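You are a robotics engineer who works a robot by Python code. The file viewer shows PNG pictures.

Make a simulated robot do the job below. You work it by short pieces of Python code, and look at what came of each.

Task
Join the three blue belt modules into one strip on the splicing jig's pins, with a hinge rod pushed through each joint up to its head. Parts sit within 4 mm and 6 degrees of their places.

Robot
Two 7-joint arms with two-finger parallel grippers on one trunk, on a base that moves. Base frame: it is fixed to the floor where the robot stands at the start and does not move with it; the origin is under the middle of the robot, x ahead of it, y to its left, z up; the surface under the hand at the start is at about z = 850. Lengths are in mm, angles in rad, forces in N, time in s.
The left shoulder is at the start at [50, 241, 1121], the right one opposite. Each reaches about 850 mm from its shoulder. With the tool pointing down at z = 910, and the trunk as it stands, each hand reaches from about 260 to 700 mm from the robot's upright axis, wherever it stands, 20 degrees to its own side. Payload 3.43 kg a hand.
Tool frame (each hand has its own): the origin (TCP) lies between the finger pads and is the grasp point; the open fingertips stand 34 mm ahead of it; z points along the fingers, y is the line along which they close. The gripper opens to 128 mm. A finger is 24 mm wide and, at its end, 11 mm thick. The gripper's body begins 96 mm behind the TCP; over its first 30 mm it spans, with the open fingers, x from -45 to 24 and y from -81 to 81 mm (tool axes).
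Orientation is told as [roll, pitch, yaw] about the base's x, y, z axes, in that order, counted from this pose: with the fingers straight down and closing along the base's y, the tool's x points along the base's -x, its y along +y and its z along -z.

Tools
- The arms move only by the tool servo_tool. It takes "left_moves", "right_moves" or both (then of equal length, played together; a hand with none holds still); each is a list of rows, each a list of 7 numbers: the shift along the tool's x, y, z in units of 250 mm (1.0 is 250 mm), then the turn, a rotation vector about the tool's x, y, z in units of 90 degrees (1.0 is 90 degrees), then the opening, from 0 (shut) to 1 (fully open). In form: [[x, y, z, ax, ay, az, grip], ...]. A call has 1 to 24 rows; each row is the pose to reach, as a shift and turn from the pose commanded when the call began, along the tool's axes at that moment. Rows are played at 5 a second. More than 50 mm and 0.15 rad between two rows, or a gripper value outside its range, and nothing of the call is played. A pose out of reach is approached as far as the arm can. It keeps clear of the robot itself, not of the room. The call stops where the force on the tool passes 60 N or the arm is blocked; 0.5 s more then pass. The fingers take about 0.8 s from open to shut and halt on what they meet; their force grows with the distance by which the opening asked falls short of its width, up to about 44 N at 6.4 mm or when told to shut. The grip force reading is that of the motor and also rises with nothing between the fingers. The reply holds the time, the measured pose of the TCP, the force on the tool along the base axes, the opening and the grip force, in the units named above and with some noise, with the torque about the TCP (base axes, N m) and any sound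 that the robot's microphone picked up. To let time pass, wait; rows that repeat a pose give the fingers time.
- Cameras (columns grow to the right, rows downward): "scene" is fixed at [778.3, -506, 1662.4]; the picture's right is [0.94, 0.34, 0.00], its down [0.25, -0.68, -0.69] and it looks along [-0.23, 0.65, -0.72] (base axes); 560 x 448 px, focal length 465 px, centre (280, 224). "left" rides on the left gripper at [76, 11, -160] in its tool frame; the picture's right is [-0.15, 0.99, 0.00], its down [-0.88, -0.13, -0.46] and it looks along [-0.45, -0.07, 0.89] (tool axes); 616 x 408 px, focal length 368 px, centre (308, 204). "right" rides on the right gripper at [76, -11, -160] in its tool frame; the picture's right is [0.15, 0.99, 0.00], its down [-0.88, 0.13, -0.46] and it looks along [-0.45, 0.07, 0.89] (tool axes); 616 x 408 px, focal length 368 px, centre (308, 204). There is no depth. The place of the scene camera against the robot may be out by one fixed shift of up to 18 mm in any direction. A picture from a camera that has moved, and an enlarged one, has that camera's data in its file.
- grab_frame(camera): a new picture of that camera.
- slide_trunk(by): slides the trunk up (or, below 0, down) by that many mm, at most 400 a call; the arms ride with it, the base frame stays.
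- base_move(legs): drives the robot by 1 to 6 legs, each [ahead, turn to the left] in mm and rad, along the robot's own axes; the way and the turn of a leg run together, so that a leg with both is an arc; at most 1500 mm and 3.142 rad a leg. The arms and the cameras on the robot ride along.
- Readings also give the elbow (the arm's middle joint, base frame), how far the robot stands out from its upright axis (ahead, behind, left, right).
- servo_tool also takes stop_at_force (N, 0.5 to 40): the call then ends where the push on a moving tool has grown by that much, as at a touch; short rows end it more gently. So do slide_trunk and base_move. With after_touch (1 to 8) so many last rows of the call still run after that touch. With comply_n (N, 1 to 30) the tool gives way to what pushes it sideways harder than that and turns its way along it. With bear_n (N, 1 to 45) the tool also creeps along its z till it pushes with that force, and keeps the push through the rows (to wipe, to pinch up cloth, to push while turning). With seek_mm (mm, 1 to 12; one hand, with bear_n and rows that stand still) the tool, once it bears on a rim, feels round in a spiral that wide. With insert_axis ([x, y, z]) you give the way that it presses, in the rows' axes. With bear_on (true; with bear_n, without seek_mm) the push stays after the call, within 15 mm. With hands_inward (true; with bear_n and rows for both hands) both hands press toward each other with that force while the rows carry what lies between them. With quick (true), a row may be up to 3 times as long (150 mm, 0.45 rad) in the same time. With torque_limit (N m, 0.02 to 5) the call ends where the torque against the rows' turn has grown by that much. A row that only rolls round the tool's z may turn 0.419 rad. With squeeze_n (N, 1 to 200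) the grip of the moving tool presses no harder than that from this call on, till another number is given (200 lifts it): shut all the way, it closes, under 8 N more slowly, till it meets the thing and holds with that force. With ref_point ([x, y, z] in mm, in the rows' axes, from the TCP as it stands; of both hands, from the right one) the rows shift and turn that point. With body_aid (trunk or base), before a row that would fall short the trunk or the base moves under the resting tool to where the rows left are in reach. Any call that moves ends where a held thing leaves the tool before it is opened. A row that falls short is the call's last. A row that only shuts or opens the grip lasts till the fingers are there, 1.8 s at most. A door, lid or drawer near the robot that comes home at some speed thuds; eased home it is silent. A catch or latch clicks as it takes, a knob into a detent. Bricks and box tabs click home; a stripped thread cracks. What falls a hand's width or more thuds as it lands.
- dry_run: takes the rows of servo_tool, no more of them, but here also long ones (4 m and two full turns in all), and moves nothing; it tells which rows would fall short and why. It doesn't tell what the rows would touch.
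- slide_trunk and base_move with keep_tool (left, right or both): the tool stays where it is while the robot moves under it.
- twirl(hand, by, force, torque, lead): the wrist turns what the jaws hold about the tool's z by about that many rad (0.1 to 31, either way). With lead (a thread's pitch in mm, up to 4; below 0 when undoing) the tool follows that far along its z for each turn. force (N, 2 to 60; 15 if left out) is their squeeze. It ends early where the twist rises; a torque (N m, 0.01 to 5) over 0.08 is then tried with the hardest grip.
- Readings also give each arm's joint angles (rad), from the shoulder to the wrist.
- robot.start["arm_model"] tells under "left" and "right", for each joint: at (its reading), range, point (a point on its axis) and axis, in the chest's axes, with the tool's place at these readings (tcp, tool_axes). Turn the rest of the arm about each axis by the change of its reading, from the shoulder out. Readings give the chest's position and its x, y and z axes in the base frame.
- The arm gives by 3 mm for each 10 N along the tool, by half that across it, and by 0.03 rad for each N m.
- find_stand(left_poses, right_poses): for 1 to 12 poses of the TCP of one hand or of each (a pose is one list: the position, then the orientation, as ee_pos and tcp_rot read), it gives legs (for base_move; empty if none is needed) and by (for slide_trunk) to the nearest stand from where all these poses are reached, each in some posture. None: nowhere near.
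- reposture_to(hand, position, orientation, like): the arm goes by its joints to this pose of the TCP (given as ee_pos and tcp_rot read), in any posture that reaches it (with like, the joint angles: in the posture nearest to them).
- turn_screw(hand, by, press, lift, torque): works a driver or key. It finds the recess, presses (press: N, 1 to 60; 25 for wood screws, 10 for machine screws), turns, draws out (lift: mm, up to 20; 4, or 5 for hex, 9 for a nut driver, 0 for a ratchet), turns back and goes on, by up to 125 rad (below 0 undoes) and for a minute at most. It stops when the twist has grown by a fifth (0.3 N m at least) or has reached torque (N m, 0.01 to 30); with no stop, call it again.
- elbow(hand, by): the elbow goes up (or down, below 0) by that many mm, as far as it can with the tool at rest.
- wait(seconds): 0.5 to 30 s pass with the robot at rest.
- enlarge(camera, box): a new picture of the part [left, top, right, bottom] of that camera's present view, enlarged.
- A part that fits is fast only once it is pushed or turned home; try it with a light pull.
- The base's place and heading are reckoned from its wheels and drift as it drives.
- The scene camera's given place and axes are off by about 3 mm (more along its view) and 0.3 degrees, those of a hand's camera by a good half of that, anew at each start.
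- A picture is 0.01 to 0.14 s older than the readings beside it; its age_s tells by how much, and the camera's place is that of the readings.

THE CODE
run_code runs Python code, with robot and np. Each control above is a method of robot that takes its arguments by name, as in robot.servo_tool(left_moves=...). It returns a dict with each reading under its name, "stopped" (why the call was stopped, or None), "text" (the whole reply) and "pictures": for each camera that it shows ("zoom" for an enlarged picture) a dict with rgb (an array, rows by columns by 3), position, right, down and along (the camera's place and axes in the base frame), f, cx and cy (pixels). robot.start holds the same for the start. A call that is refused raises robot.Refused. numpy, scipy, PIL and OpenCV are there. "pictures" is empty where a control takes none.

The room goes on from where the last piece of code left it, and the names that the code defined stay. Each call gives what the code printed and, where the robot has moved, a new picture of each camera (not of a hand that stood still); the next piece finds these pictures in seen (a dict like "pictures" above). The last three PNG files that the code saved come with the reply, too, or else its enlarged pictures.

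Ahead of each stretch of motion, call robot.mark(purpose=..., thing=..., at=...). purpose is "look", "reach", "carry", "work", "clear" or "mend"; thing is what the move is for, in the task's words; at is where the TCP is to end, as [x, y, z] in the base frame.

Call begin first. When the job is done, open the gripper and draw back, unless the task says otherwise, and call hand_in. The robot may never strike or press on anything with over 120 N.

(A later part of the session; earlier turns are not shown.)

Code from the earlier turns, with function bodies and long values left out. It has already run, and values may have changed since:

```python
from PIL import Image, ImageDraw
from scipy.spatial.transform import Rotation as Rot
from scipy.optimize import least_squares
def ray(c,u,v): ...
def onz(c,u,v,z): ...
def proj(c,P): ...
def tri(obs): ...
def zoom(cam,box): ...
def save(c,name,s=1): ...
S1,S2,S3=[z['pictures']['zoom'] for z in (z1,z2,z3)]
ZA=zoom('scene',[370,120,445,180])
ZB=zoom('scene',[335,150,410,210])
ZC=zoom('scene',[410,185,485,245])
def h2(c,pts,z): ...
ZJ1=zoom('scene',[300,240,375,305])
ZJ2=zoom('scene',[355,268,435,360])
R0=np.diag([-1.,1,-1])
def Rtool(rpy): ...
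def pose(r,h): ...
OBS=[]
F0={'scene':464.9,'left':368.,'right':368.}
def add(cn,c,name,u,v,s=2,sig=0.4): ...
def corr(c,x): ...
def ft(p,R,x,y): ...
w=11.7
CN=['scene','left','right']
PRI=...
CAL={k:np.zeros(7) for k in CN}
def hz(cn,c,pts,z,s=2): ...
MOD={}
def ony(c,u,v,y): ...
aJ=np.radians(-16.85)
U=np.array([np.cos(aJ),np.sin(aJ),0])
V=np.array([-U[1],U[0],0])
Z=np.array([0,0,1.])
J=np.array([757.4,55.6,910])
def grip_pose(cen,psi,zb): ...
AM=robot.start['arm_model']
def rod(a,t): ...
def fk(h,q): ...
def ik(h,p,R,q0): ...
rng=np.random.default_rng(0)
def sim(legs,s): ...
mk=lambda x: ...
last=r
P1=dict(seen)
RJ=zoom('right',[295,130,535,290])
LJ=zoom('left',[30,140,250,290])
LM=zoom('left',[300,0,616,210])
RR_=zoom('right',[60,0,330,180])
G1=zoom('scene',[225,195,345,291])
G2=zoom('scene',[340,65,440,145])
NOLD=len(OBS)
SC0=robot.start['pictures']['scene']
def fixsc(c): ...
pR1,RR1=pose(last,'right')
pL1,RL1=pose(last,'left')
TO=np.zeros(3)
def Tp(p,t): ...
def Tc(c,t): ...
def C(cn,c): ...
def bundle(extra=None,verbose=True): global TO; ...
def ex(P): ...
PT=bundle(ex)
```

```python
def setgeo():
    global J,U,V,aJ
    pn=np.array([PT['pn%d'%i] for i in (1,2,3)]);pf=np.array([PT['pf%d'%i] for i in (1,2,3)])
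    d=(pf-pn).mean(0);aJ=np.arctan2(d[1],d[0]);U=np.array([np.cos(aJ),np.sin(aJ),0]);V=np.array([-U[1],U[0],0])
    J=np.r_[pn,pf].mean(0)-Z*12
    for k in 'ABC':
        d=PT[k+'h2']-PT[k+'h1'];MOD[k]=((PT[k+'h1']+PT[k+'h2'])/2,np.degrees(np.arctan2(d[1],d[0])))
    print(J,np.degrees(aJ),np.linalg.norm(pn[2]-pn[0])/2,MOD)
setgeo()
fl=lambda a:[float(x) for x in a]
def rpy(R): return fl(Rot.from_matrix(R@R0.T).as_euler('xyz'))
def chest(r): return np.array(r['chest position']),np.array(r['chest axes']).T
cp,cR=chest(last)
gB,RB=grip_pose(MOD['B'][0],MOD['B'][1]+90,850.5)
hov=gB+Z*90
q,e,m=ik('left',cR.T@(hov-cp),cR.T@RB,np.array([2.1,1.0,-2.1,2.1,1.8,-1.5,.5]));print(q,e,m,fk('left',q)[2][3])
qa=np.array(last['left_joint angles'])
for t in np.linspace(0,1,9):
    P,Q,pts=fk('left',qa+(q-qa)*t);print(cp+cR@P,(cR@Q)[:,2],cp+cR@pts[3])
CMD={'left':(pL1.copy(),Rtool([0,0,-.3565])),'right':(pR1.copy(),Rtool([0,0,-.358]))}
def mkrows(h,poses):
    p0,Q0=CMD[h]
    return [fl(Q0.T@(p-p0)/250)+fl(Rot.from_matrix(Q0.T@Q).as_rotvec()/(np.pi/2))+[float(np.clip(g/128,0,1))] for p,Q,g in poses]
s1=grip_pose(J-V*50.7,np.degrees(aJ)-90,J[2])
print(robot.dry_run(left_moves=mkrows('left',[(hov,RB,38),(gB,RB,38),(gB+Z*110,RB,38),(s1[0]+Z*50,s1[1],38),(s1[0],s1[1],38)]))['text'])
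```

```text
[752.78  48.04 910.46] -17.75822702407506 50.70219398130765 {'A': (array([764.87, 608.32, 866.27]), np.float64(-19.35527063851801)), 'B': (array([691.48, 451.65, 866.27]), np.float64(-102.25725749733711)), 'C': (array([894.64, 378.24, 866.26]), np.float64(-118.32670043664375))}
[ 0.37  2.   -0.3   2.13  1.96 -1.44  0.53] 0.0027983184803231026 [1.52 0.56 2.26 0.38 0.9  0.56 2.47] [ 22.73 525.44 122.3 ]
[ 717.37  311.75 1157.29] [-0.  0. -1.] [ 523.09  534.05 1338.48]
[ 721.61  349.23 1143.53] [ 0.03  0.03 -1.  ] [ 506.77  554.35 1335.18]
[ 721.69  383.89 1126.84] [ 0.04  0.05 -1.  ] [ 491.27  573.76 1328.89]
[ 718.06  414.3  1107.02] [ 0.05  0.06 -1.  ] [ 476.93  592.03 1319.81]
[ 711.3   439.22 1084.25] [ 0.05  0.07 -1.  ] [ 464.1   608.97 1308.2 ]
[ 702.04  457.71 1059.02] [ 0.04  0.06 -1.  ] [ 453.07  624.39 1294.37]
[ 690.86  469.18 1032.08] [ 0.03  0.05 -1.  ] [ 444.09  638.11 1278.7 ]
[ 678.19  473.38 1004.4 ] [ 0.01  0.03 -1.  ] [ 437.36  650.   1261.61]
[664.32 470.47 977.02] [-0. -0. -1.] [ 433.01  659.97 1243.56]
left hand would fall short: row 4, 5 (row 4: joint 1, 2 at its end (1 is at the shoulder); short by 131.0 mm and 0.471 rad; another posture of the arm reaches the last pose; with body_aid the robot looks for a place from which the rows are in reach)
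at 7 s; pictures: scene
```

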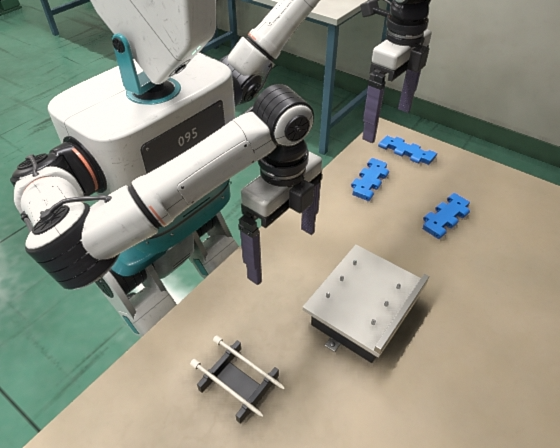

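```python
def ikq2(h,p,R,q0,q2):
    def res(x):
        P,Q,pts=fk(h,x);return np.r_[P-p,300*Rot.from_matrix(Q@R.T).as_rotvec(),300*(x[1]-q2)]
    s=least_squares(res,q0,method='lm');lo,hi=np.array(AM[h]['range']).T
    return s.x,np.linalg.norm(s.fun),np.minimum(s.x-lo,hi-s.x).min()
PSI={'B':MOD['B'][1]+90,'C':MOD['C'][1]+90,'A':MOD['A'][1]-90}
for k in 'BCA':
    g,Rg=grip_pose(MOD[k][0],PSI[k],850.5)
    for dz in (90,0):
        for q2 in (.4,.7,1.0,1.2,1.4):
            q,e,m=ikq2('left',cR.T@(g+Z*dz-cp),cR.T@Rg,np.array([2.2,q2,-2.2,1.8,2,-1.3,.3 if k!='A' else -1.5]),q2)
            print(k,dz,q,round(e,2),round(m,2),fk('left',q)[2][3])
```

```text
B 90 [ 3.1   0.4  -3.63  2.13  2.69 -0.83 -0.07] 0.0 -1.06 [ 79.48 370.56 280.88]
B 90 [ 3.26  0.7  -3.52  2.13  2.31 -1.04  0.27] 0.0 -0.95 [ 40.94 446.54 232.91]
B 90 [ 3.42  1.   -3.45  2.13  2.05 -1.31  0.47] 0.0 -0.89 [ 23.48 505.36 161.28]
B 90 [ 3.56  1.2  -3.45  2.13  1.93 -1.5   0.56] 0.0 -0.89 [ 23.84 532.36 105.04]
B 90 [ 3.88  1.4  -3.63  2.13  1.81 -1.71  0.62] 0.0 -1.06 [ 34.03 548.28  44.04]
B 0 [ 2.8   0.4  -3.66  2.18  2.81 -0.48 -0.2 ] 0.0 -1.1 [161.6  371.16 259.13]
B 0 [ 2.98  0.7  -3.57  2.18  2.21 -0.69  0.32] 0.0 -1.01 [105.96 447.3  225.58]
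B 0 [ 3.17  1.   -3.54  2.18  1.9  -0.99  0.53] 0.0 -0.97 [ 63.14 506.24 161.47]
B 0 [ 3.37  1.2  -3.59  2.18  1.76 -1.2   0.59] 0.0 -1.03 [ 43.66 533.3  105.5 ]
B 0 [ 3.93  1.4  -4.    2.18  1.63 -1.45  0.63] 0.0 -1.43 [ 32.41 549.26  35.84]
C 90 [ 2.41  0.4  -3.25  1.22  2.9  -1.14 -0.39] 0.0 -0.69 [254.71 363.99 198.77]
C 90 [ 2.37  0.7  -2.78  1.22  2.36 -1.3  -0.1 ] 0.0 -0.21 [232.42 435.49 159.58]
C 90 [ 1.76  1.   -1.57  1.23  1.62 -1.75  0.1 ] 2.25 0.25 [232.01 490.45  35.17]
C 90 [ 1.77  1.12 -1.57  1.4   1.62 -1.7   0.15] 38.49 0.31 [199.81 511.7   29.65]
C 90 [ 1.77  1.24 -1.57  1.55  1.62 -1.64  0.17] 75.8 0.37 [166.75 528.1   23.47]
C 0 [ 2.25  0.4  -3.27  1.27  2.96 -0.94 -0.42] 0.0 -0.7 [283.5  364.31 163.76]
C 0 [ 2.22  0.7  -2.83  1.27  2.37 -1.08 -0.1 ] 0.0 -0.26 [253.61 436.2  130.43]
C 0 [ 1.78  1.   -1.9   1.27  1.72 -1.46  0.1 ] 0.0 0.55 [230.72 491.85  31.77]
C 0 [ 1.57  1.13 -1.57  1.42  1.57 -1.52  0.15] 33.07 0.49 [199.73 513.36   0.44]
C 0 [ 1.57  1.25 -1.57  1.56  1.56 -1.46  0.17] 70.46 0.55 [165.99 529.37   0.06]
A 90 [ 2.45  0.4  -4.07  1.34  3.52 -1.11 -2.68] 0.0 -1.51 [237.39 376.76 207.37]
A 90 [ 2.77  0.7  -3.71  1.34  2.78 -1.11 -2.21] 0.0 -1.14 [148.82 449.13 208.56]
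A 90 [ 2.98  1.   -3.43  1.34  2.25 -1.31 -1.91] 0.0 -0.86 [ 95.48 505.15 157.35]
A 90 [ 3.06  1.2  -3.24  1.34  1.97 -1.49 -1.81] 0.0 -0.68 [ 78.38 530.86 108.55]
A 90 [ 6.96  1.4  -6.48  1.34  1.31 -2.01 -1.77] 0.0 -4.0 [100.8  546.04 -31.46]
A 0 [ 2.19  0.4  -4.09  1.39  3.82 -0.99 -2.86] 0.0 -1.52 [283.58 376.93 153.35]
A 0 [ 2.53  0.7  -3.74  1.39  2.99 -0.87 -2.34] 0.0 -1.18 [194.82 449.6  179.14]
A 0 [ 2.77  1.   -3.5   1.39  2.36 -1.03 -1.96] 0.0 -0.93 [126.41 505.86 143.57]
A 0 [ 2.9   1.2  -3.36  1.39  2.04 -1.21 -1.82] 0.0 -0.79 [ 95.15 531.68 100.37]
A 0 [ 6.43  1.4  -6.22  1.39  1.36 -1.75 -1.75] 0.0 -3.65 [ 77.37 546.92 -47.76]
at 7 s; pictures: none, as the robot has not moved
```

```python
def wrap(a): return (a+np.pi)%(2*np.pi)-np.pi
def scan(h,p,R,qs,angs):
    S=np.array(AM[h]['point'][1]);W=p-R[:,2]*236;d=(W-S)/np.linalg.norm(W-S)
    out=np.cross(Z,d)*(1 if h=='left' else -1);out/=np.linalg.norm(out);up=Z-d*d[2];up/=np.linalg.norm(up)
    lo,hi=np.array(AM[h]['range']).T;L=[]
    for a in angs:
        a_=np.radians(a)
        def res(x):
            P,Q,pts=fk(h,x);E=pts[3]-S
            return np.r_[P-p,300*Rot.from_matrix(Q@R.T).as_rotvec(),200*wrap(np.arctan2(E@up,E@out)-a_)]
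        for tr in range(8):
            s=least_squares(res,qs+(rng.normal(size=7)*[1,.5,1,0,0,0,0] if tr else 0),method='lm',max_nfev=400)
            if np.linalg.norm(s.fun)<.5: break
        q=wrap(s.x);q2=wrap(np.r_[q[0]+np.pi,np.pi-q[1],q[2]+np.pi,q[3:]])
        ms=[np.minimum(x-lo,hi-x).min() for x in (q,q2)];q=(q,q2)[int(np.argmax(ms))]
        L.append((a,q,round(max(ms),2),round(np.linalg.norm(s.fun),1)))
    return L
for tz in (0,100):
  for k in 'BCAJ':
    g,Rg=grip_pose(MOD[k][0],PSI[k],850.5) if k!='J' else s1
    for dz in ((100,0) if k!='J' else (40,)):
        print('trunk',tz,k,dz)
        for l in scan('left',cR.T@(g+Z*(dz-tz)-cp),cR.T@Rg,np.array([1.5,.8,-1.5,1.5,1.7,-1.5,.3 if k in 'BC' else -1.2]),(-30,-15,0,15,30,45)): print('  ',*l)
```

```text
trunk 0 B 100
   -30 [ 0.23  1.31  0.32  2.12  1.63 -2.17  0.7 ] -0.16 0.0
   -15 [ 2.48  1.64 -2.08  2.12  1.74 -1.94  0.67] 0.07 0.0
   0 [ 0.64  1.77 -0.38  2.12  1.85 -1.71  0.62] 0.29 0.0
   15 [ 0.39  1.98 -0.28  2.12  1.97 -1.49  0.54] 0.39 0.0
   30 [ 0.27  2.2  -0.3   2.12  2.11 -1.29  0.43] 0.37 0.0
   45 [ 0.16  2.41 -0.35  2.12  2.28 -1.1   0.29] 0.16 0.0
trunk 0 B 0
   -30 [-0.12  1.12  0.42  2.18  1.33 -2.04  0.57] -0.03 0.0
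   -15 [-0.44  1.32  0.59  2.18  1.46 -1.81  0.62] 0.2 0.0
   0 [ 1.55  1.7  -1.55  2.18  1.58 -1.57  0.63] 0.33 0.0
   15 [ 0.44  1.83 -0.58  2.18  1.69 -1.34  0.61] 0.33 0.0
   30 [ 0.13  2.03 -0.41  2.18  1.82 -1.11  0.57] 0.33 0.0
   45 [-0.04  2.24 -0.4   2.18  1.99 -0.88  0.48] 0.33 0.0
trunk 0 C 100
   -30 [ 1.39  0.9  -0.88  1.21  1.24 -2.03  0.06] -0.02 0.0
   -15 [ 1.6   0.96 -1.27  1.21  1.47 -1.88  0.09] 0.13 0.0
   0 [ 1.86  0.98 -1.7   1.21  1.68 -1.73  0.09] 0.28 0.0
   15 [ 2.1   0.93 -2.12  1.21  1.9  -1.58  0.06] 0.42 0.0
   30 [-0.87  2.31  0.67  1.21  2.11 -1.45 -0.01] 0.26 0.0
   45 [-0.77  2.44  0.39  1.21  2.35 -1.33 -0.1 ] 0.13 0.0
trunk 0 C 0
   -30 [ 1.09  0.89 -0.75  1.27  1.14 -1.88  0.05] 0.13 0.0
   -15 [ 1.3   0.98 -1.13  1.27  1.36 -1.73  0.1 ] 0.28 0.0
   0 [ 1.58  1.02 -1.57  1.27  1.57 -1.57  0.11] 0.43 0.0
   15 [ 1.85  0.98 -2.02  1.27  1.78 -1.42  0.1 ] 0.55 0.0
   30 [ 2.06  0.89 -2.4   1.27  2.   -1.27  0.05] 0.17 0.0
   45 [-0.96  2.38  0.44  1.27  2.25 -1.13 -0.04] 0.19 0.0
trunk 0 A 100
   -30 [ 0.75  1.38 -0.21  1.33  1.28 -2.05 -1.78] -0.05 0.0
   -15 [ 1.67  1.51 -1.34  1.33  1.49 -1.89 -1.75] 0.11 0.0
   0 [-0.16  1.73  0.28  1.33  1.7  -1.73 -1.75] 0.28 0.0
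   15 [-0.07  1.89 -0.01  1.33  1.9  -1.57 -1.79] 0.44 0.0
   30 [-0.11  2.05 -0.18  1.33  2.11 -1.42 -1.86] 0.52 0.0
   45 [-0.18  2.2  -0.33  1.33  2.34 -1.29 -1.96] 0.36 0.0
trunk 0 A 0
   -30 [ 0.23  1.25  0.18  1.39  1.16 -1.9  -1.8 ] 0.1 0.0
   -15 [ 0.15  1.41  0.06  1.39  1.37 -1.74 -1.75] 0.26 0.0
   0 [ 1.93  1.56 -1.92  1.39  1.57 -1.57 -1.73] 0.43 0.0
   15 [-0.14  1.74 -0.06  1.39  1.77 -1.4  -1.75] 0.6 0.0
   30 [-0.22  1.9  -0.19  1.39  1.99 -1.24 -1.8 ] 0.66 0.0
   45 [-0.32  2.06 -0.3   1.39  2.22 -1.1  -1.89] 0.5 0.0
trunk 0 J 40
   -30 [ 1.49  0.07 -1.02  1.06  1.2  -1.99 -0.64] 0.01 0.0
   -15 [ 1.61  0.13 -1.26  1.06  1.44 -1.87 -0.6 ] 0.14 0.0
   0 [ 1.73  0.15 -1.5   1.06  1.67 -1.73 -0.6 ] 0.28 0.0
   15 [ 1.87  0.14 -1.75  1.06  1.89 -1.6  -0.63] 0.41 0.0
   30 [ 1.99  0.1  -1.99  1.06  2.12 -1.48 -0.69] 0.51 0.0
   45 [ 2.1   0.04 -2.23  1.06  2.35 -1.37 -0.77] 0.34 0.0
trunk 100 B 100
   -30 [-0.12  1.12  0.42  2.18  1.33 -2.04  0.57] -0.03 0.0
   -15 [-0.44  1.32  0.59  2.18  1.46 -1.81  0.62] 0.2 0.0
   0 [ 1.55  1.7  -1.55  2.18  1.58 -1.57  0.63] 0.33 0.0
   15 [ 0.44  1.83 -0.58  2.18  1.69 -1.34  0.61] 0.33 0.0
   30 [ 0.13  2.03 -0.41  2.18  1.82 -1.11  0.57] 0.33 0.0
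   45 [-0.04  2.24 -0.4   2.18  1.99 -0.88  0.48] 0.33 0.0
trunk 100 B 0
   -30 [-0.26  0.95  0.3   2.12  1.04 -1.86  0.44] 0.15 0.0
   -15 [-0.4   1.17  0.29  2.12  1.18 -1.65  0.54] 0.35 0.0
   0 [-0.66  1.38  0.4   2.12  1.3  -1.43  0.62] 0.39 0.0
   15 [ 0.64  1.65 -1.03  2.12  1.41 -1.21  0.67] 0.39 0.0
   30 [-0.21  1.84 -0.33  2.12  1.52 -0.98  0.7 ] 0.39 0.0
   45 [-0.39  2.06 -0.29  2.12  1.65 -0.74  0.69] 0.39 0.0
trunk 100 C 100
   -30 [ 1.09  0.89 -0.75  1.27  1.14 -1.88  0.05] 0.13 0.0
   -15 [ 1.3   0.98 -1.13  1.27  1.36 -1.73  0.1 ] 0.28 0.0
   0 [ 1.58  1.02 -1.57  1.27  1.57 -1.57  0.11] 0.43 0.0
   15 [ 1.85  0.98 -2.02  1.27  1.78 -1.42  0.1 ] 0.55 0.0
   30 [ 2.06  0.89 -2.4   1.27  2.   -1.27  0.05] 0.17 0.0
   45 [-0.96  2.38  0.44  1.27  2.25 -1.13 -0.04] 0.19 0.0
trunk 100 C 0
   -30 [ 0.87  0.83 -0.68  1.21  1.03 -1.7  -0.  ] 0.3 0.0
   -15 [ 1.05  0.93 -1.03  1.21  1.25 -1.56  0.06] 0.44 0.0
   0 [ 1.29  0.98 -1.44  1.21  1.46 -1.42  0.09] 0.59 0.0
   15 [ 1.55  0.97 -1.87  1.21  1.67 -1.27  0.09] 0.69 0.0
   30 [ 1.76  0.9  -2.26  1.21  1.9  -1.12  0.06] 0.3 0.0
   45 [ 1.91  0.79 -2.59  1.21  2.15 -0.98 -0.02] -0.02 0.0
trunk 100 A 100
   -30 [ 0.23  1.25  0.18  1.39  1.16 -1.9  -1.8 ] 0.1 0.0
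   -15 [ 0.15  1.41  0.06  1.39  1.37 -1.74 -1.75] 0.26 0.0
   0 [ 1.93  1.56 -1.92  1.39  1.57 -1.57 -1.73] 0.43 0.0
   15 [-0.14  1.74 -0.06  1.39  1.77 -1.4  -1.75] 0.6 0.0
   30 [-0.22  1.9  -0.19  1.39  1.99 -1.24 -1.8 ] 0.66 0.0
   45 [-0.32  2.06 -0.3   1.39  2.22 -1.1  -1.89] 0.5 0.0
trunk 100 A 0
   -30 [ 0.11  1.1   0.19  1.33  1.03 -1.73 -1.85] 0.28 0.0
   -15 [ 0.07  1.26  0.02  1.33  1.24 -1.58 -1.78] 0.43 0.0
   0 [ 0.15  1.41 -0.27  1.33  1.45 -1.42 -1.75] 0.59 0.0
   15 [ 1.56  1.51 -1.89  1.33  1.65 -1.25 -1.74] 0.68 0.0
   30 [-0.71  1.76  0.18  1.33  1.87 -1.09 -1.78] 0.44 0.0
   45 [-0.68  1.92 -0.06  1.33  2.11 -0.94 -1.86] 0.48 0.0
trunk 100 J 40
   -30 [ 1.31  0.11 -1.08  1.13  1.12 -1.85 -0.64] 0.16 0.0
   -15 [ 1.43  0.16 -1.32  1.13  1.35 -1.71 -0.59] 0.29 0.0
   0 [ 1.57  0.18 -1.57  1.13  1.57 -1.57 -0.58] 0.43 0.0
   15 [ 1.71  0.16 -1.82  1.13  1.79 -1.43 -0.59] 0.56 0.0
   30 [ 1.84  0.11 -2.06  1.13  2.02 -1.3  -0.64] 0.51 0.0
   45 [ 1.95  0.03 -2.29  1.13  2.27 -1.18 -0.72] 0.28 0.0
at 7 s; pictures: none, as the robot has not moved
```

```python
def slot(k): return grip_pose(J+V*50.7*k,np.degrees(aJ)-90,J[2])
for tz in (0,50,100):
  for k in 'BCA':
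    g,Rg=grip_pose(MOD[k][0],PSI[k],850.5);s=slot(-1)
    seq=[(g+Z*80,Rg),(g,Rg),(g+Z*100,Rg),(s[0]+Z*40,s[1]),s]
    print(tz,k,robot.dry_run(left_moves=mkrows('left',[(p-Z*tz,Q,38) for p,Q in seq]))['text'])
RJr=Rtool([0,0,aJ])
for tz in (0,100):
    seq=[PT['head1']+Z*150,PT['head1']+Z*25,PT['head1']+Z*80,J+V*25.4-U*260+Z*35,J+V*25.4-U*85+Z*35,J+V*25.4-U*100+Z*135]
    print(tz,robot.dry_run(right_moves=mkrows('right',[(p-Z*tz,RJr,38) for p in seq]))['text'])
```

```text
0 B left hand would fall short: row 4, 5 (row 4: joint 1, 2 at its end (1 is at the shoulder); short by 131.0 mm and 0.471 rad; another posture of the arm reaches the last pose; with body_aid the robot looks for a place from which the rows are in reach)
0 C left hand would fall short: row 4, 5 (row 4: joint 1, 2 at its end (1 is at the shoulder); short by 167.0 mm and 0.593 rad; another posture of the arm reaches the last pose; with body_aid the robot looks for a place from which the rows are in reach)
0 A left hand would fall short: row 4, 5 (row 4: joint 1, 2 at its end (1 is at the shoulder); short by 138.0 mm and 0.0 rad; another posture of the arm reaches the last pose; with body_aid the robot looks for a place from which the rows are in reach)
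50 B left hand would fall short: row 4, 5 (row 4: joint 1, 2 at its end (1 is at the shoulder); short by 135.0 mm and 0.489 rad; another posture of the arm reaches the last pose; with body_aid the robot looks for a place from which the rows are in reach)
50 C left hand would fall short: row 4, 5 (row 4: joint 1, 2 at its end (1 is at the shoulder); short by 170.0 mm and 0.593 rad; another posture of the arm reaches the last pose; with body_aid the robot looks for a place from which the rows are in reach)
50 A left hand would fall short: row 4, 5 (row 4: joint 1, 2 at its end (1 is at the shoulder); short by 142.0 mm and 0.0 rad; another posture of the arm reaches the last pose; with body_aid the robot looks for a place from which the rows are in reach)
100 B every row is in reach
100 C left hand would fall short: row 4, 5 (row 4: joint 1, 2 at its end (1 is at the shoulder); short by 190.0 mm and 0.663 rad; another posture of the arm reaches the last pose; with body_aid the robot looks for a place from which the rows are in reach)
100 A left hand would fall short: row 4, 5 (row 4: joint 1, 2 at its end (1 is at the shoulder); short by 156.0 mm and 0.0 rad; another posture of the arm reaches the last pose; with body_aid the robot looks for a place from which the rows are in reach)
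0 every row is in reach
100 every row is in reach
at 7 s; pictures: scene
```

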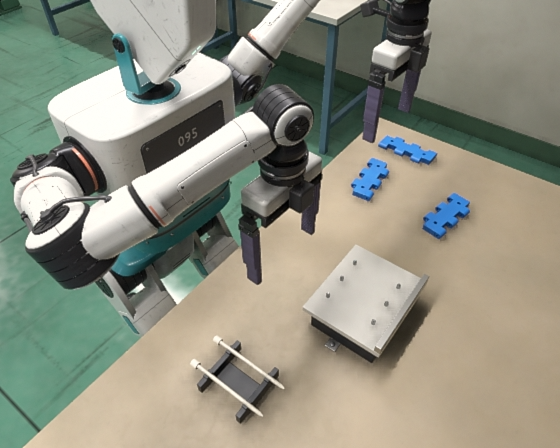

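```python
for tz in (80,90,100,108):
  for order in ('BCA','BAC'):
    seq=[]
    for i,k in enumerate(order):
        g,Rg=grip_pose(MOD[k][0],PSI[k],850.5);s=slot(i-1)
        seq+=[(g+Z*80,Rg),(g,Rg),(g+Z*90,Rg),(s[0]+Z*40,s[1]),s,(s[0]+Z*40,s[1])]
    print(tz,order,robot.dry_run(left_moves=mkrows('left',[(p-Z*tz,Q,38) for p,Q in seq]))['text'])
```

```text
80 BCA every row is in reach
80 BAC every row is in reach
90 BCA every row is in reach
90 BAC every row is in reach
100 BCA every row is in reach
100 BAC every row is in reach
108 BCA every row is in reach
108 BAC every row is in reach
at 7 s; pictures: scene
```

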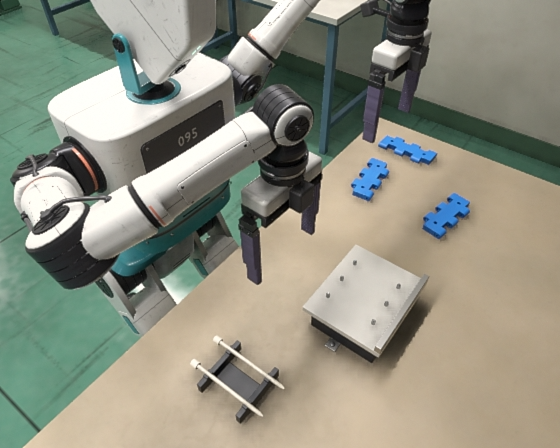

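```python
from scipy.spatial.transform import Slerp
from scipy.ndimage import gaussian_filter1d
GAP={'left':128.,'right':128.}
def show(r,hs=('left','right')):
    print('t',r.get('time'),'stopped',r['stopped'])
    for h in hs:
        print(h,r[h+'_ee_pos'],r[h+'_tcp_rot'],'F',r[h+'_wrist_force'],'T',r[h+'_torque'],'gap',r[h+'_finger_gap'],r[h+'_grip_force'],'q',r[h+'_joint angles'],'err',np.array(r[h+'_ee_pos'])-CMD[h][0])
    for k in r:
        if k not in robot.start: print(k,r[k])
def dense(h,wps,blend=25):
    p0,Q0=CMD[h];P=[p0]+[np.array(w[0],float) for w in wps];Q=[Q0]+[w[1] for w in wps];G=[GAP[h]]+[w[2] for w in wps]
    rv=[Rot.from_matrix(Q0.T@q).as_rotvec() for q in Q]
    X=np.c_[P,rv,G]
    L=np.r_[0,np.cumsum([max(np.linalg.norm(X[i+1,:3]-X[i,:3]),333*np.linalg.norm(X[i+1,3:6]-X[i,3:6]),.01) for i in range(len(X)-1)])]
    s=np.linspace(0,L[-1],400);D=np.stack([np.interp(s,L,X[:,j]) for j in range(7)],1)
    if len(wps)>1 and blend:
        E=np.r_[2*D[0]-D[:0:-1],D,2*D[-1]-D[-2::-1]];D=gaussian_filter1d(E,blend/2/(L[-1]/400),axis=0)[399:799]
    return D,L[-1]
def sample(h,D,n):
    t=np.linspace(0,1,201);v=np.minimum(1,np.minimum(t,1-t)/.22+.15);s=np.r_[0,np.cumsum((v[1:]+v[:-1])/2)];s/=s[-1]
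    u=np.interp(np.arange(1,n+1)/n,t,s)*399
    X=np.stack([np.interp(u,np.arange(400),D[:,j]) for j in range(7)],1)
    return [(x[:3],CMD[h][1]@Rot.from_rotvec(x[3:6]).as_matrix(),x[6]) for x in X]
def play(poses,quiet=False,**kw):
    global last
    r=robot.servo_tool(**{h+'_moves':mkrows(h,p) for h,p in poses.items()},**kw);last=r
    for h,p in poses.items():
        CMD[h]=(np.array(p[-1][0]),p[-1][1]);GAP[h]=p[-1][2]
    if not quiet: show(r,poses.keys())
    if r['stopped'] or any(k in kw for k in ('comply_n','bear_n')):
        for h in poses: CMD[h]=pose(r,h)
    return r
def go(step=40,n=None,blend=25,hold=0,dry=False,opts={},**W):
    Ds={h:dense(h,w,blend) for h,w in W.items()}
    n=n or max(2,int(np.ceil(max(d[1] for d in Ds.values())*1.2/step)))
    poses={h:sample(h,d[0],n) for h,d in Ds.items()}
    for h in poses: poses[h]+=[poses[h][-1]]*hold
    t=robot.dry_run(**{h+'_moves':mkrows(h,p) for h,p in poses.items()})['text']
    if dry or 'every row is in reach' not in t: print('NOT MOVED:',t);return poses
    return play(poses,**opts)
def meas(h,n=8):
    # mean TCP pose from the hand camera's reported place (no motion)
    cs=[robot.grab_frame(camera=h)['pictures'][h] for i in range(n)]
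    c=dict(cs[-1])
    for k in ('position','right','down','along'): c[k]=np.mean([x[k] for x in cs],0)
    return c,np.std([x['position'] for x in cs],0)
robot.mark(purpose='reach',thing='first blue belt module',at=fl(gB+Z*45))
r=robot.slide_trunk(by=100,keep_tool='both');last=r;show(r)
for h in ('left','right'): CMD[h]=pose(r,h)
r=go(left=[(gB+Z*110+np.array([8,-20,0]),RB,38),(gB+Z*45,RB,38)],right=[(PT['head1']+Z*150,RJr,50)],blend=50)
print(meas('left')[1])
```

```text
t 8.7 stopped None
left [718.0, 312.4, 1157.0] [0.001, 0.0, -0.356] F [-0.5, 0.4, 1.2] T [0.04, 0.03, 0.0] gap 127.8 0.0 q [-0.452, 2.309, 0.658, 1.827, 2.22, -1.477, 0.63] err [-0.5  0.8  0.2]
right [615.3, -35.8, 1099.0] [-0.001, 0.001, -0.358] F [1.1, 0.0, -0.2] T [0.0, -0.02, -0.01] gap 128.3 0.0 q [1.799, 0.396, -1.496, 1.663, -1.344, 1.712, -1.848] err [ 1.9 -1.8 -1.1]
t 10.9 stopped None
left [662.9, 470.0, 931.7] [-0.003, 0.003, -0.217] F [-0.4, -0.1, 0.0] T [-0.03, -0.01, 0.0] gap 39.0 0.1 q [-0.421, 1.234, 0.422, 2.166, 1.309, -1.728, 0.576] err [-1.46 -0.49 -0.3 ]
right [511.5, -124.5, 1027.4] [0.005, -0.003, -0.312] F [0.0, -0.8, 0.4] T [0.05, 0.03, 0.01] gap 50.0 0.0 q [1.674, 0.864, -1.536, 2.143, -1.456, 1.625, -1.904] err [ 1.21  0.23 -1.63]
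left joints allow a turn about the tool's z of [3.491, -2.443]
right joints allow a turn about the tool's z of [4.887, -1.047]
[0. 0. 0.]
at 11 s; pictures: scene, right, left
```

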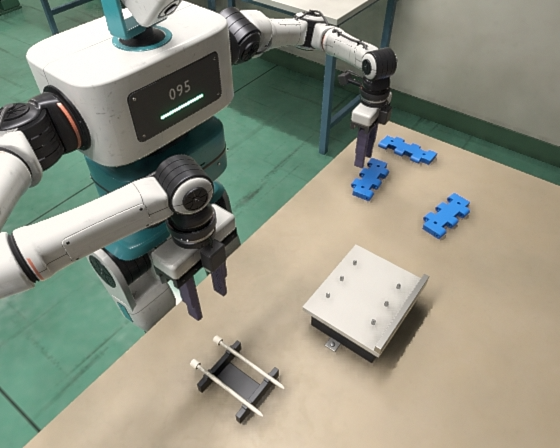

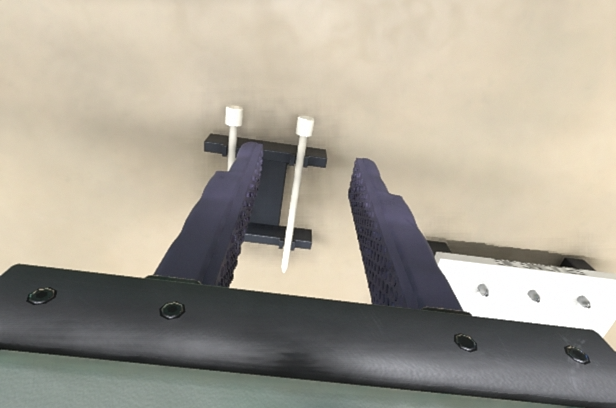

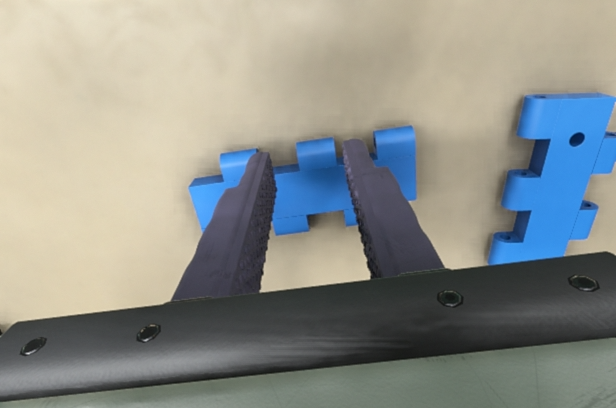

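```python
HL,HW,TH,KP,KW,AX=75.2,16.3,16.,25.3,24.3,25.35
def circ(c,a,b,r,t0=0,t1=2*np.pi,n=25):
    t=np.linspace(t0,t1,n)[:,None];return np.array(c)+r*(np.cos(t)*np.array(a)+np.sin(t)*np.array(b))
def modlines():
    L=[np.array([[-HL,-HW,TH],[HL,-HW,TH],[HL,HW,TH],[-HL,HW,TH],[-HL,-HW,TH]])]
    for s in (1,-1):
        L.append(circ([50*s,0,TH],[1,0,0],[0,1,0],4.7))
        L.append(np.array([[HL*s,-HW*s,TH],[HL*s,-HW*s,0]]))
        for i in (-1,0,1):
            c=s*(KP/2+2*KP*i)
            for e in (c-KW/2,c+KW/2):
                L.append(np.r_[[[e,s*HW,TH]],circ([e,s*AX,8],[0,0,1],[0,s,0],8,0,np.pi,12),[[e,s*HW,0]]])
    return L
ML=modlines()
def overlay(cn,c,lines,name,s=2):
    im=Image.fromarray(c['rgb']).resize((c['rgb'].shape[1]*s,c['rgb'].shape[0]*s),Image.LANCZOS);d=ImageDraw.Draw(im);cc=C(cn,c)
    for L in lines: d.line([tuple(x) for x in proj(cc,L)*s],fill=(255,40,0),width=1)
    im.save(name)
def mod_at(p,R): return [L@R.T+p for L in ML]
def tabmod(k): return MOD[k][0]-Z*TH,rod(Z,np.radians(MOD[k][1]))
P2=dict(seen)
LB=zoom('left',[170,80,440,260]);LA=zoom('left',[346,85,616,265])
RD=zoom('right',[130,95,410,280]);RP_=zoom('right',[430,225,616,350])
overlay('left',LB,mod_at(*tabmod('B')),'a.png');overlay('left',LA,mod_at(*tabmod('A')),'b.png');save(RD,'c.png',2)
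```

```text
at 11 s; pictures: a.png, b.png, c.png
```

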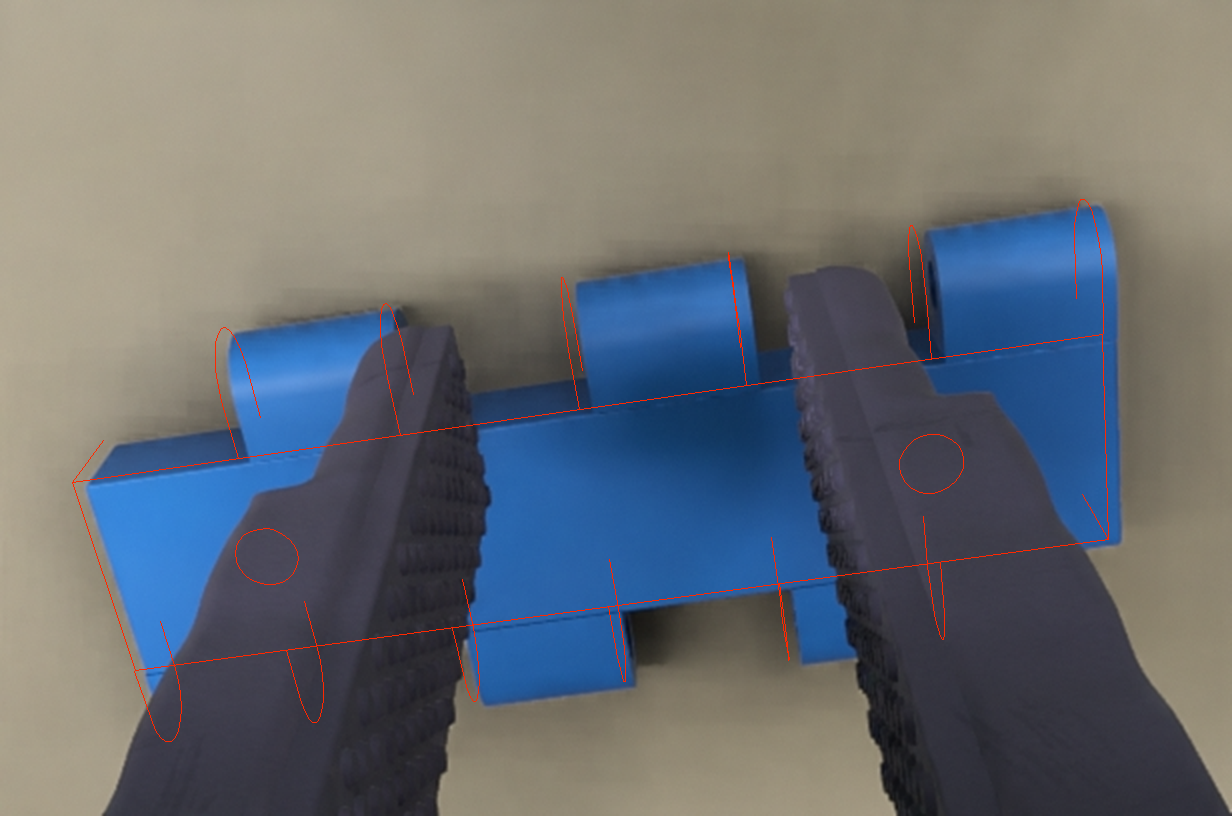

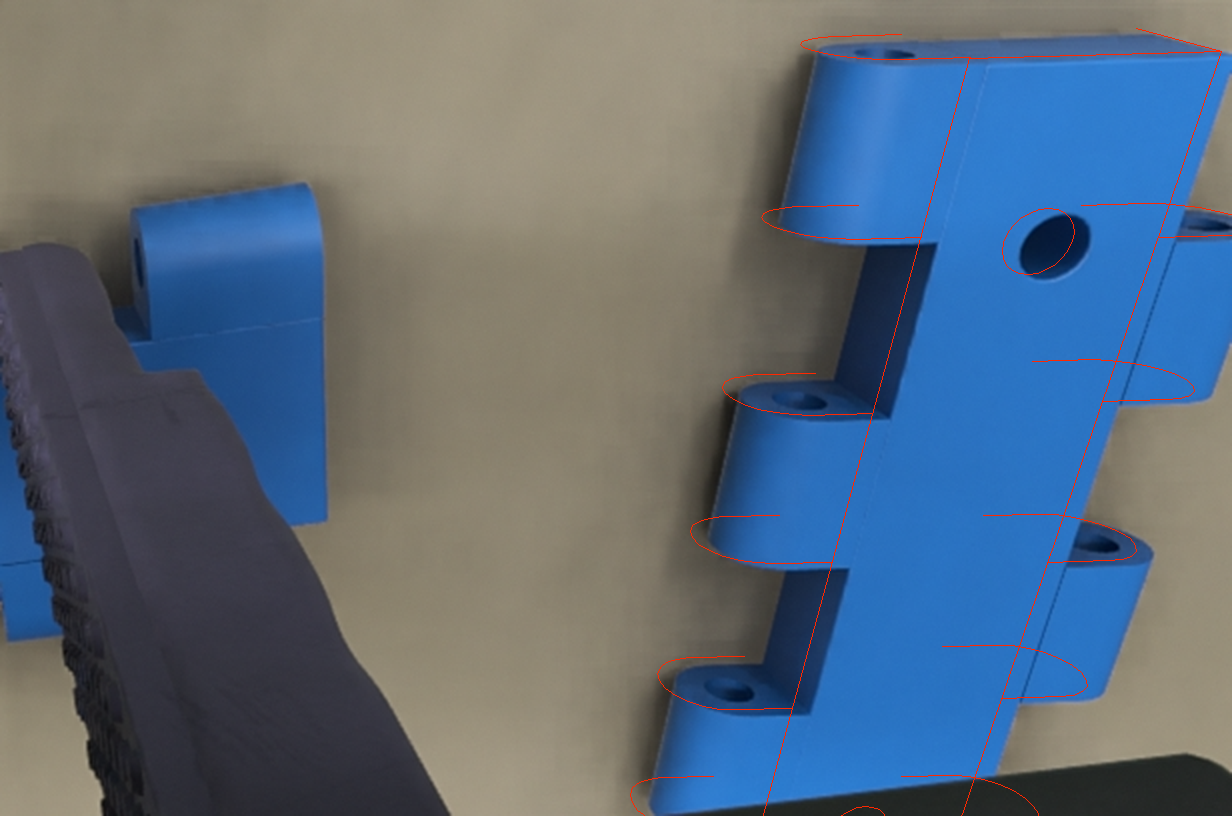

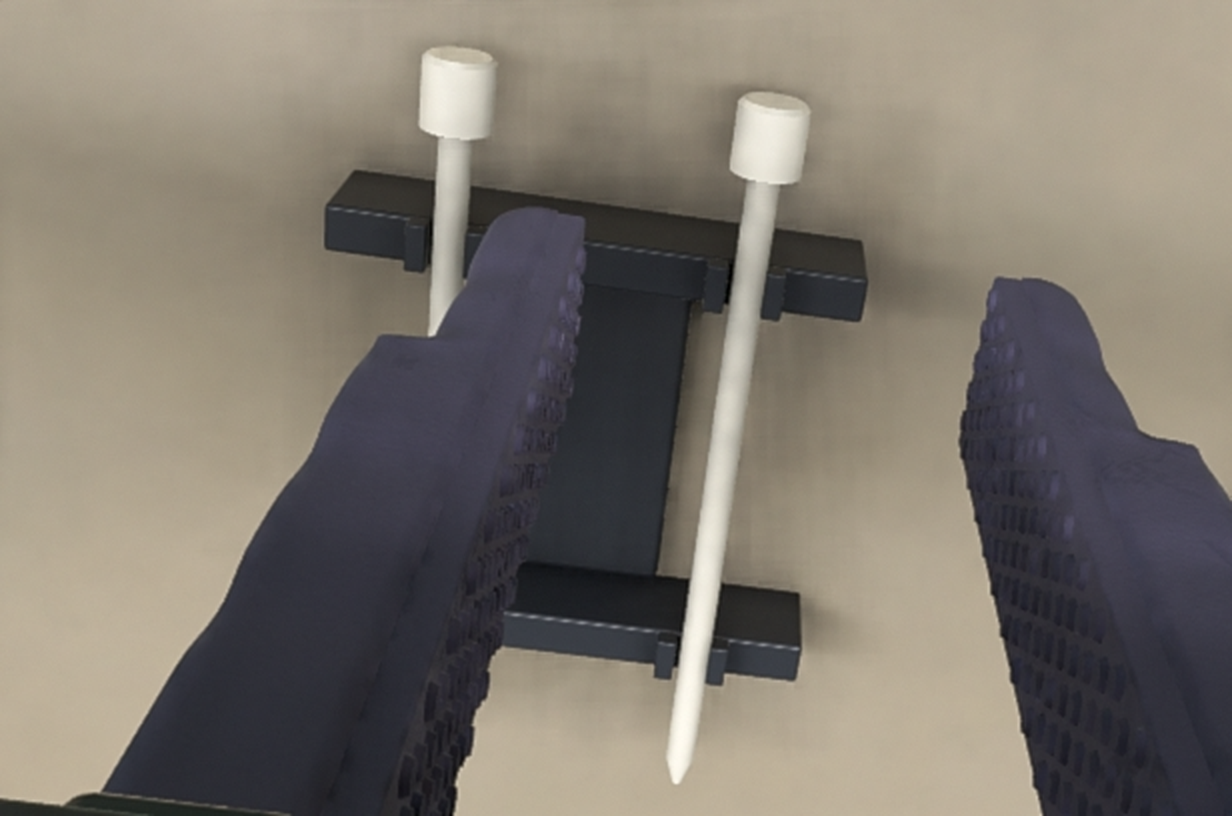

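```python
print(LB['position'],P2['left']['position'],last['pictures']['left']['position'] if 'left' in last['pictures'] else None)
def camtool(h,r,c):
    p,R=pose(r,h);return R.T@(c['position']-p),R.T@np.stack([c['right'],c['down'],c['along']],1)
for h in ('left','right'):
    for r_,c in ((robot.start,robot.start['pictures'][h]),(last,P2[h])):
        a,b=camtool(h,r_,c);print(h,a,np.degrees(Rot.from_matrix(b).as_rotvec()))
add('scene',ZB,'Bc3',619,134,sig=.25);add('scene',ZB,'Bc4',783,195,sig=.25);add('scene',ZA,'Ac1',173,304,sig=.25)
for n,uv in zip(['Bc1','Bc1b','Bc2','Bc3','Bc4'],[(88,486),(115,446),(148,675),(1116,342),(1121,543)]): add('left',LB,n,*uv,sig=.4)
add('left',LA,'Ah1',1055,248,sig=.3);add('left',LA,'Ac1',988,66,sig=.4)
for n,uv in zip(['rk1','rk2','rk3','rk4','rk1b','tip1','head1'],[(867,280),(862,321),(801,648),(797,681),(863,241),(676,781),(774,105)]): add('right',RD,n,*uv,sig=.4)
PT=bundle(ex);setgeo()
G3=zoom('scene',[335,125,410,185]);G4=zoom('scene',[170,260,260,332])
p_,R_=pose(last,'left');q_,Q_=pose(last,'right')
def fingers(p,R,g): return [np.array([[12,s*g/2,-20],[12,s*g/2,34],[-12,s*g/2,34],[-12,s*g/2,-20]])@R.T+p for s in (1,-1)]
overlay('scene',G3,fingers(p_,R_,39)+mod_at(*tabmod('B')),'a.png');overlay('scene',G4,fingers(q_,Q_,50),'b.png');overlay('left',LB,mod_at(*tabmod('B'))+fingers(p_,R_,39),'c.png')
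```

```text
[ 591.9  497.1 1092.1] [ 591.9  497.1 1092.1] None
left [  76.53   12.28 -157.78] [-19.95 -23.19  96.38]
left [  75.65   10.7  -160.21] [-20.08 -23.28  96.39]
right [  74.93   -9.12 -158.58] [-22.29 -19.32  80.  ]
right [  76.46  -11.51 -159.89] [-22.19 -19.28  79.87]
scene [ 7.87 -0.33 -1.9 ] [ 0.19 -0.02 -0.04] -0.0009
left [-1.43  1.89  3.51] [-0.05  0.06  0.26] -0.0015
right [-0.57 -1.4   0.36] [ 0.03 -0.01  0.02] -0.0038
TO [-4.8   3.09] -0.8255425386764468
Ac1 [690.03 619.94 865.54]
Ah1 [719.14 626.86 865.69]
Ah2 [813.1  593.29 865.69]
Bc1 [660.51 382.75 865.26]
Bc1b [660.41 382.64 850.29]
Bc2 [691.99 375.62 865.84]
Bc3 [692.72 529.71 865.97]
Bc4 [724.42 523.01 865.29]
Bh1 [702.91 501.49 865.69]
Bh2 [681.5  403.69 865.69]
Ch1 [919.86 423.07 865.69]
Ch2 [872.24 334.92 865.69]
fnL [859.33 118.74 927.54]
fnR [798.18 -71.1  927.71]
head1 [ 509.98 -125.81  877.4 ]
pf1 [785.38 -15.84 921.69]
pf2 [800.78  32.54 921.68]
pf3 [816.49  80.89 921.69]
plL [711.64 166.12 909.32]
plR [650.78 -23.91 909.44]
pn1 [690.02  14.8  921.68]
pn2 [705.44  63.15 921.69]
pn3 [721.25 111.58 921.68]
rk1 [ 549.52 -113.11  873.83]
rk1b [ 549.3  -112.85  850.33]
rk2 [ 557.84 -115.58  874.88]
rk3 [ 635.76 -140.7   873.78]
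rk4 [ 643.85 -143.18  874.57]
tip1 [ 664.64 -175.37  878.7 ]
tip2 [ 646.12 -232.46  878.76]
rms 0.42615138177759354 max 1.639537543231073 79
[753.23  47.85 909.68] -17.826788820660028 50.844596743876 {'A': (array([766.12, 610.07, 865.69]), np.float64(-19.66100652380695)), 'B': (array([692.2 , 452.59, 865.69]), np.float64(-102.34932473179296)), 'C': (array([896.05, 378.99, 865.69]), np.float64(-118.38104945318447))}
at 11 s; pictures: a.png, b.png, c.png
```

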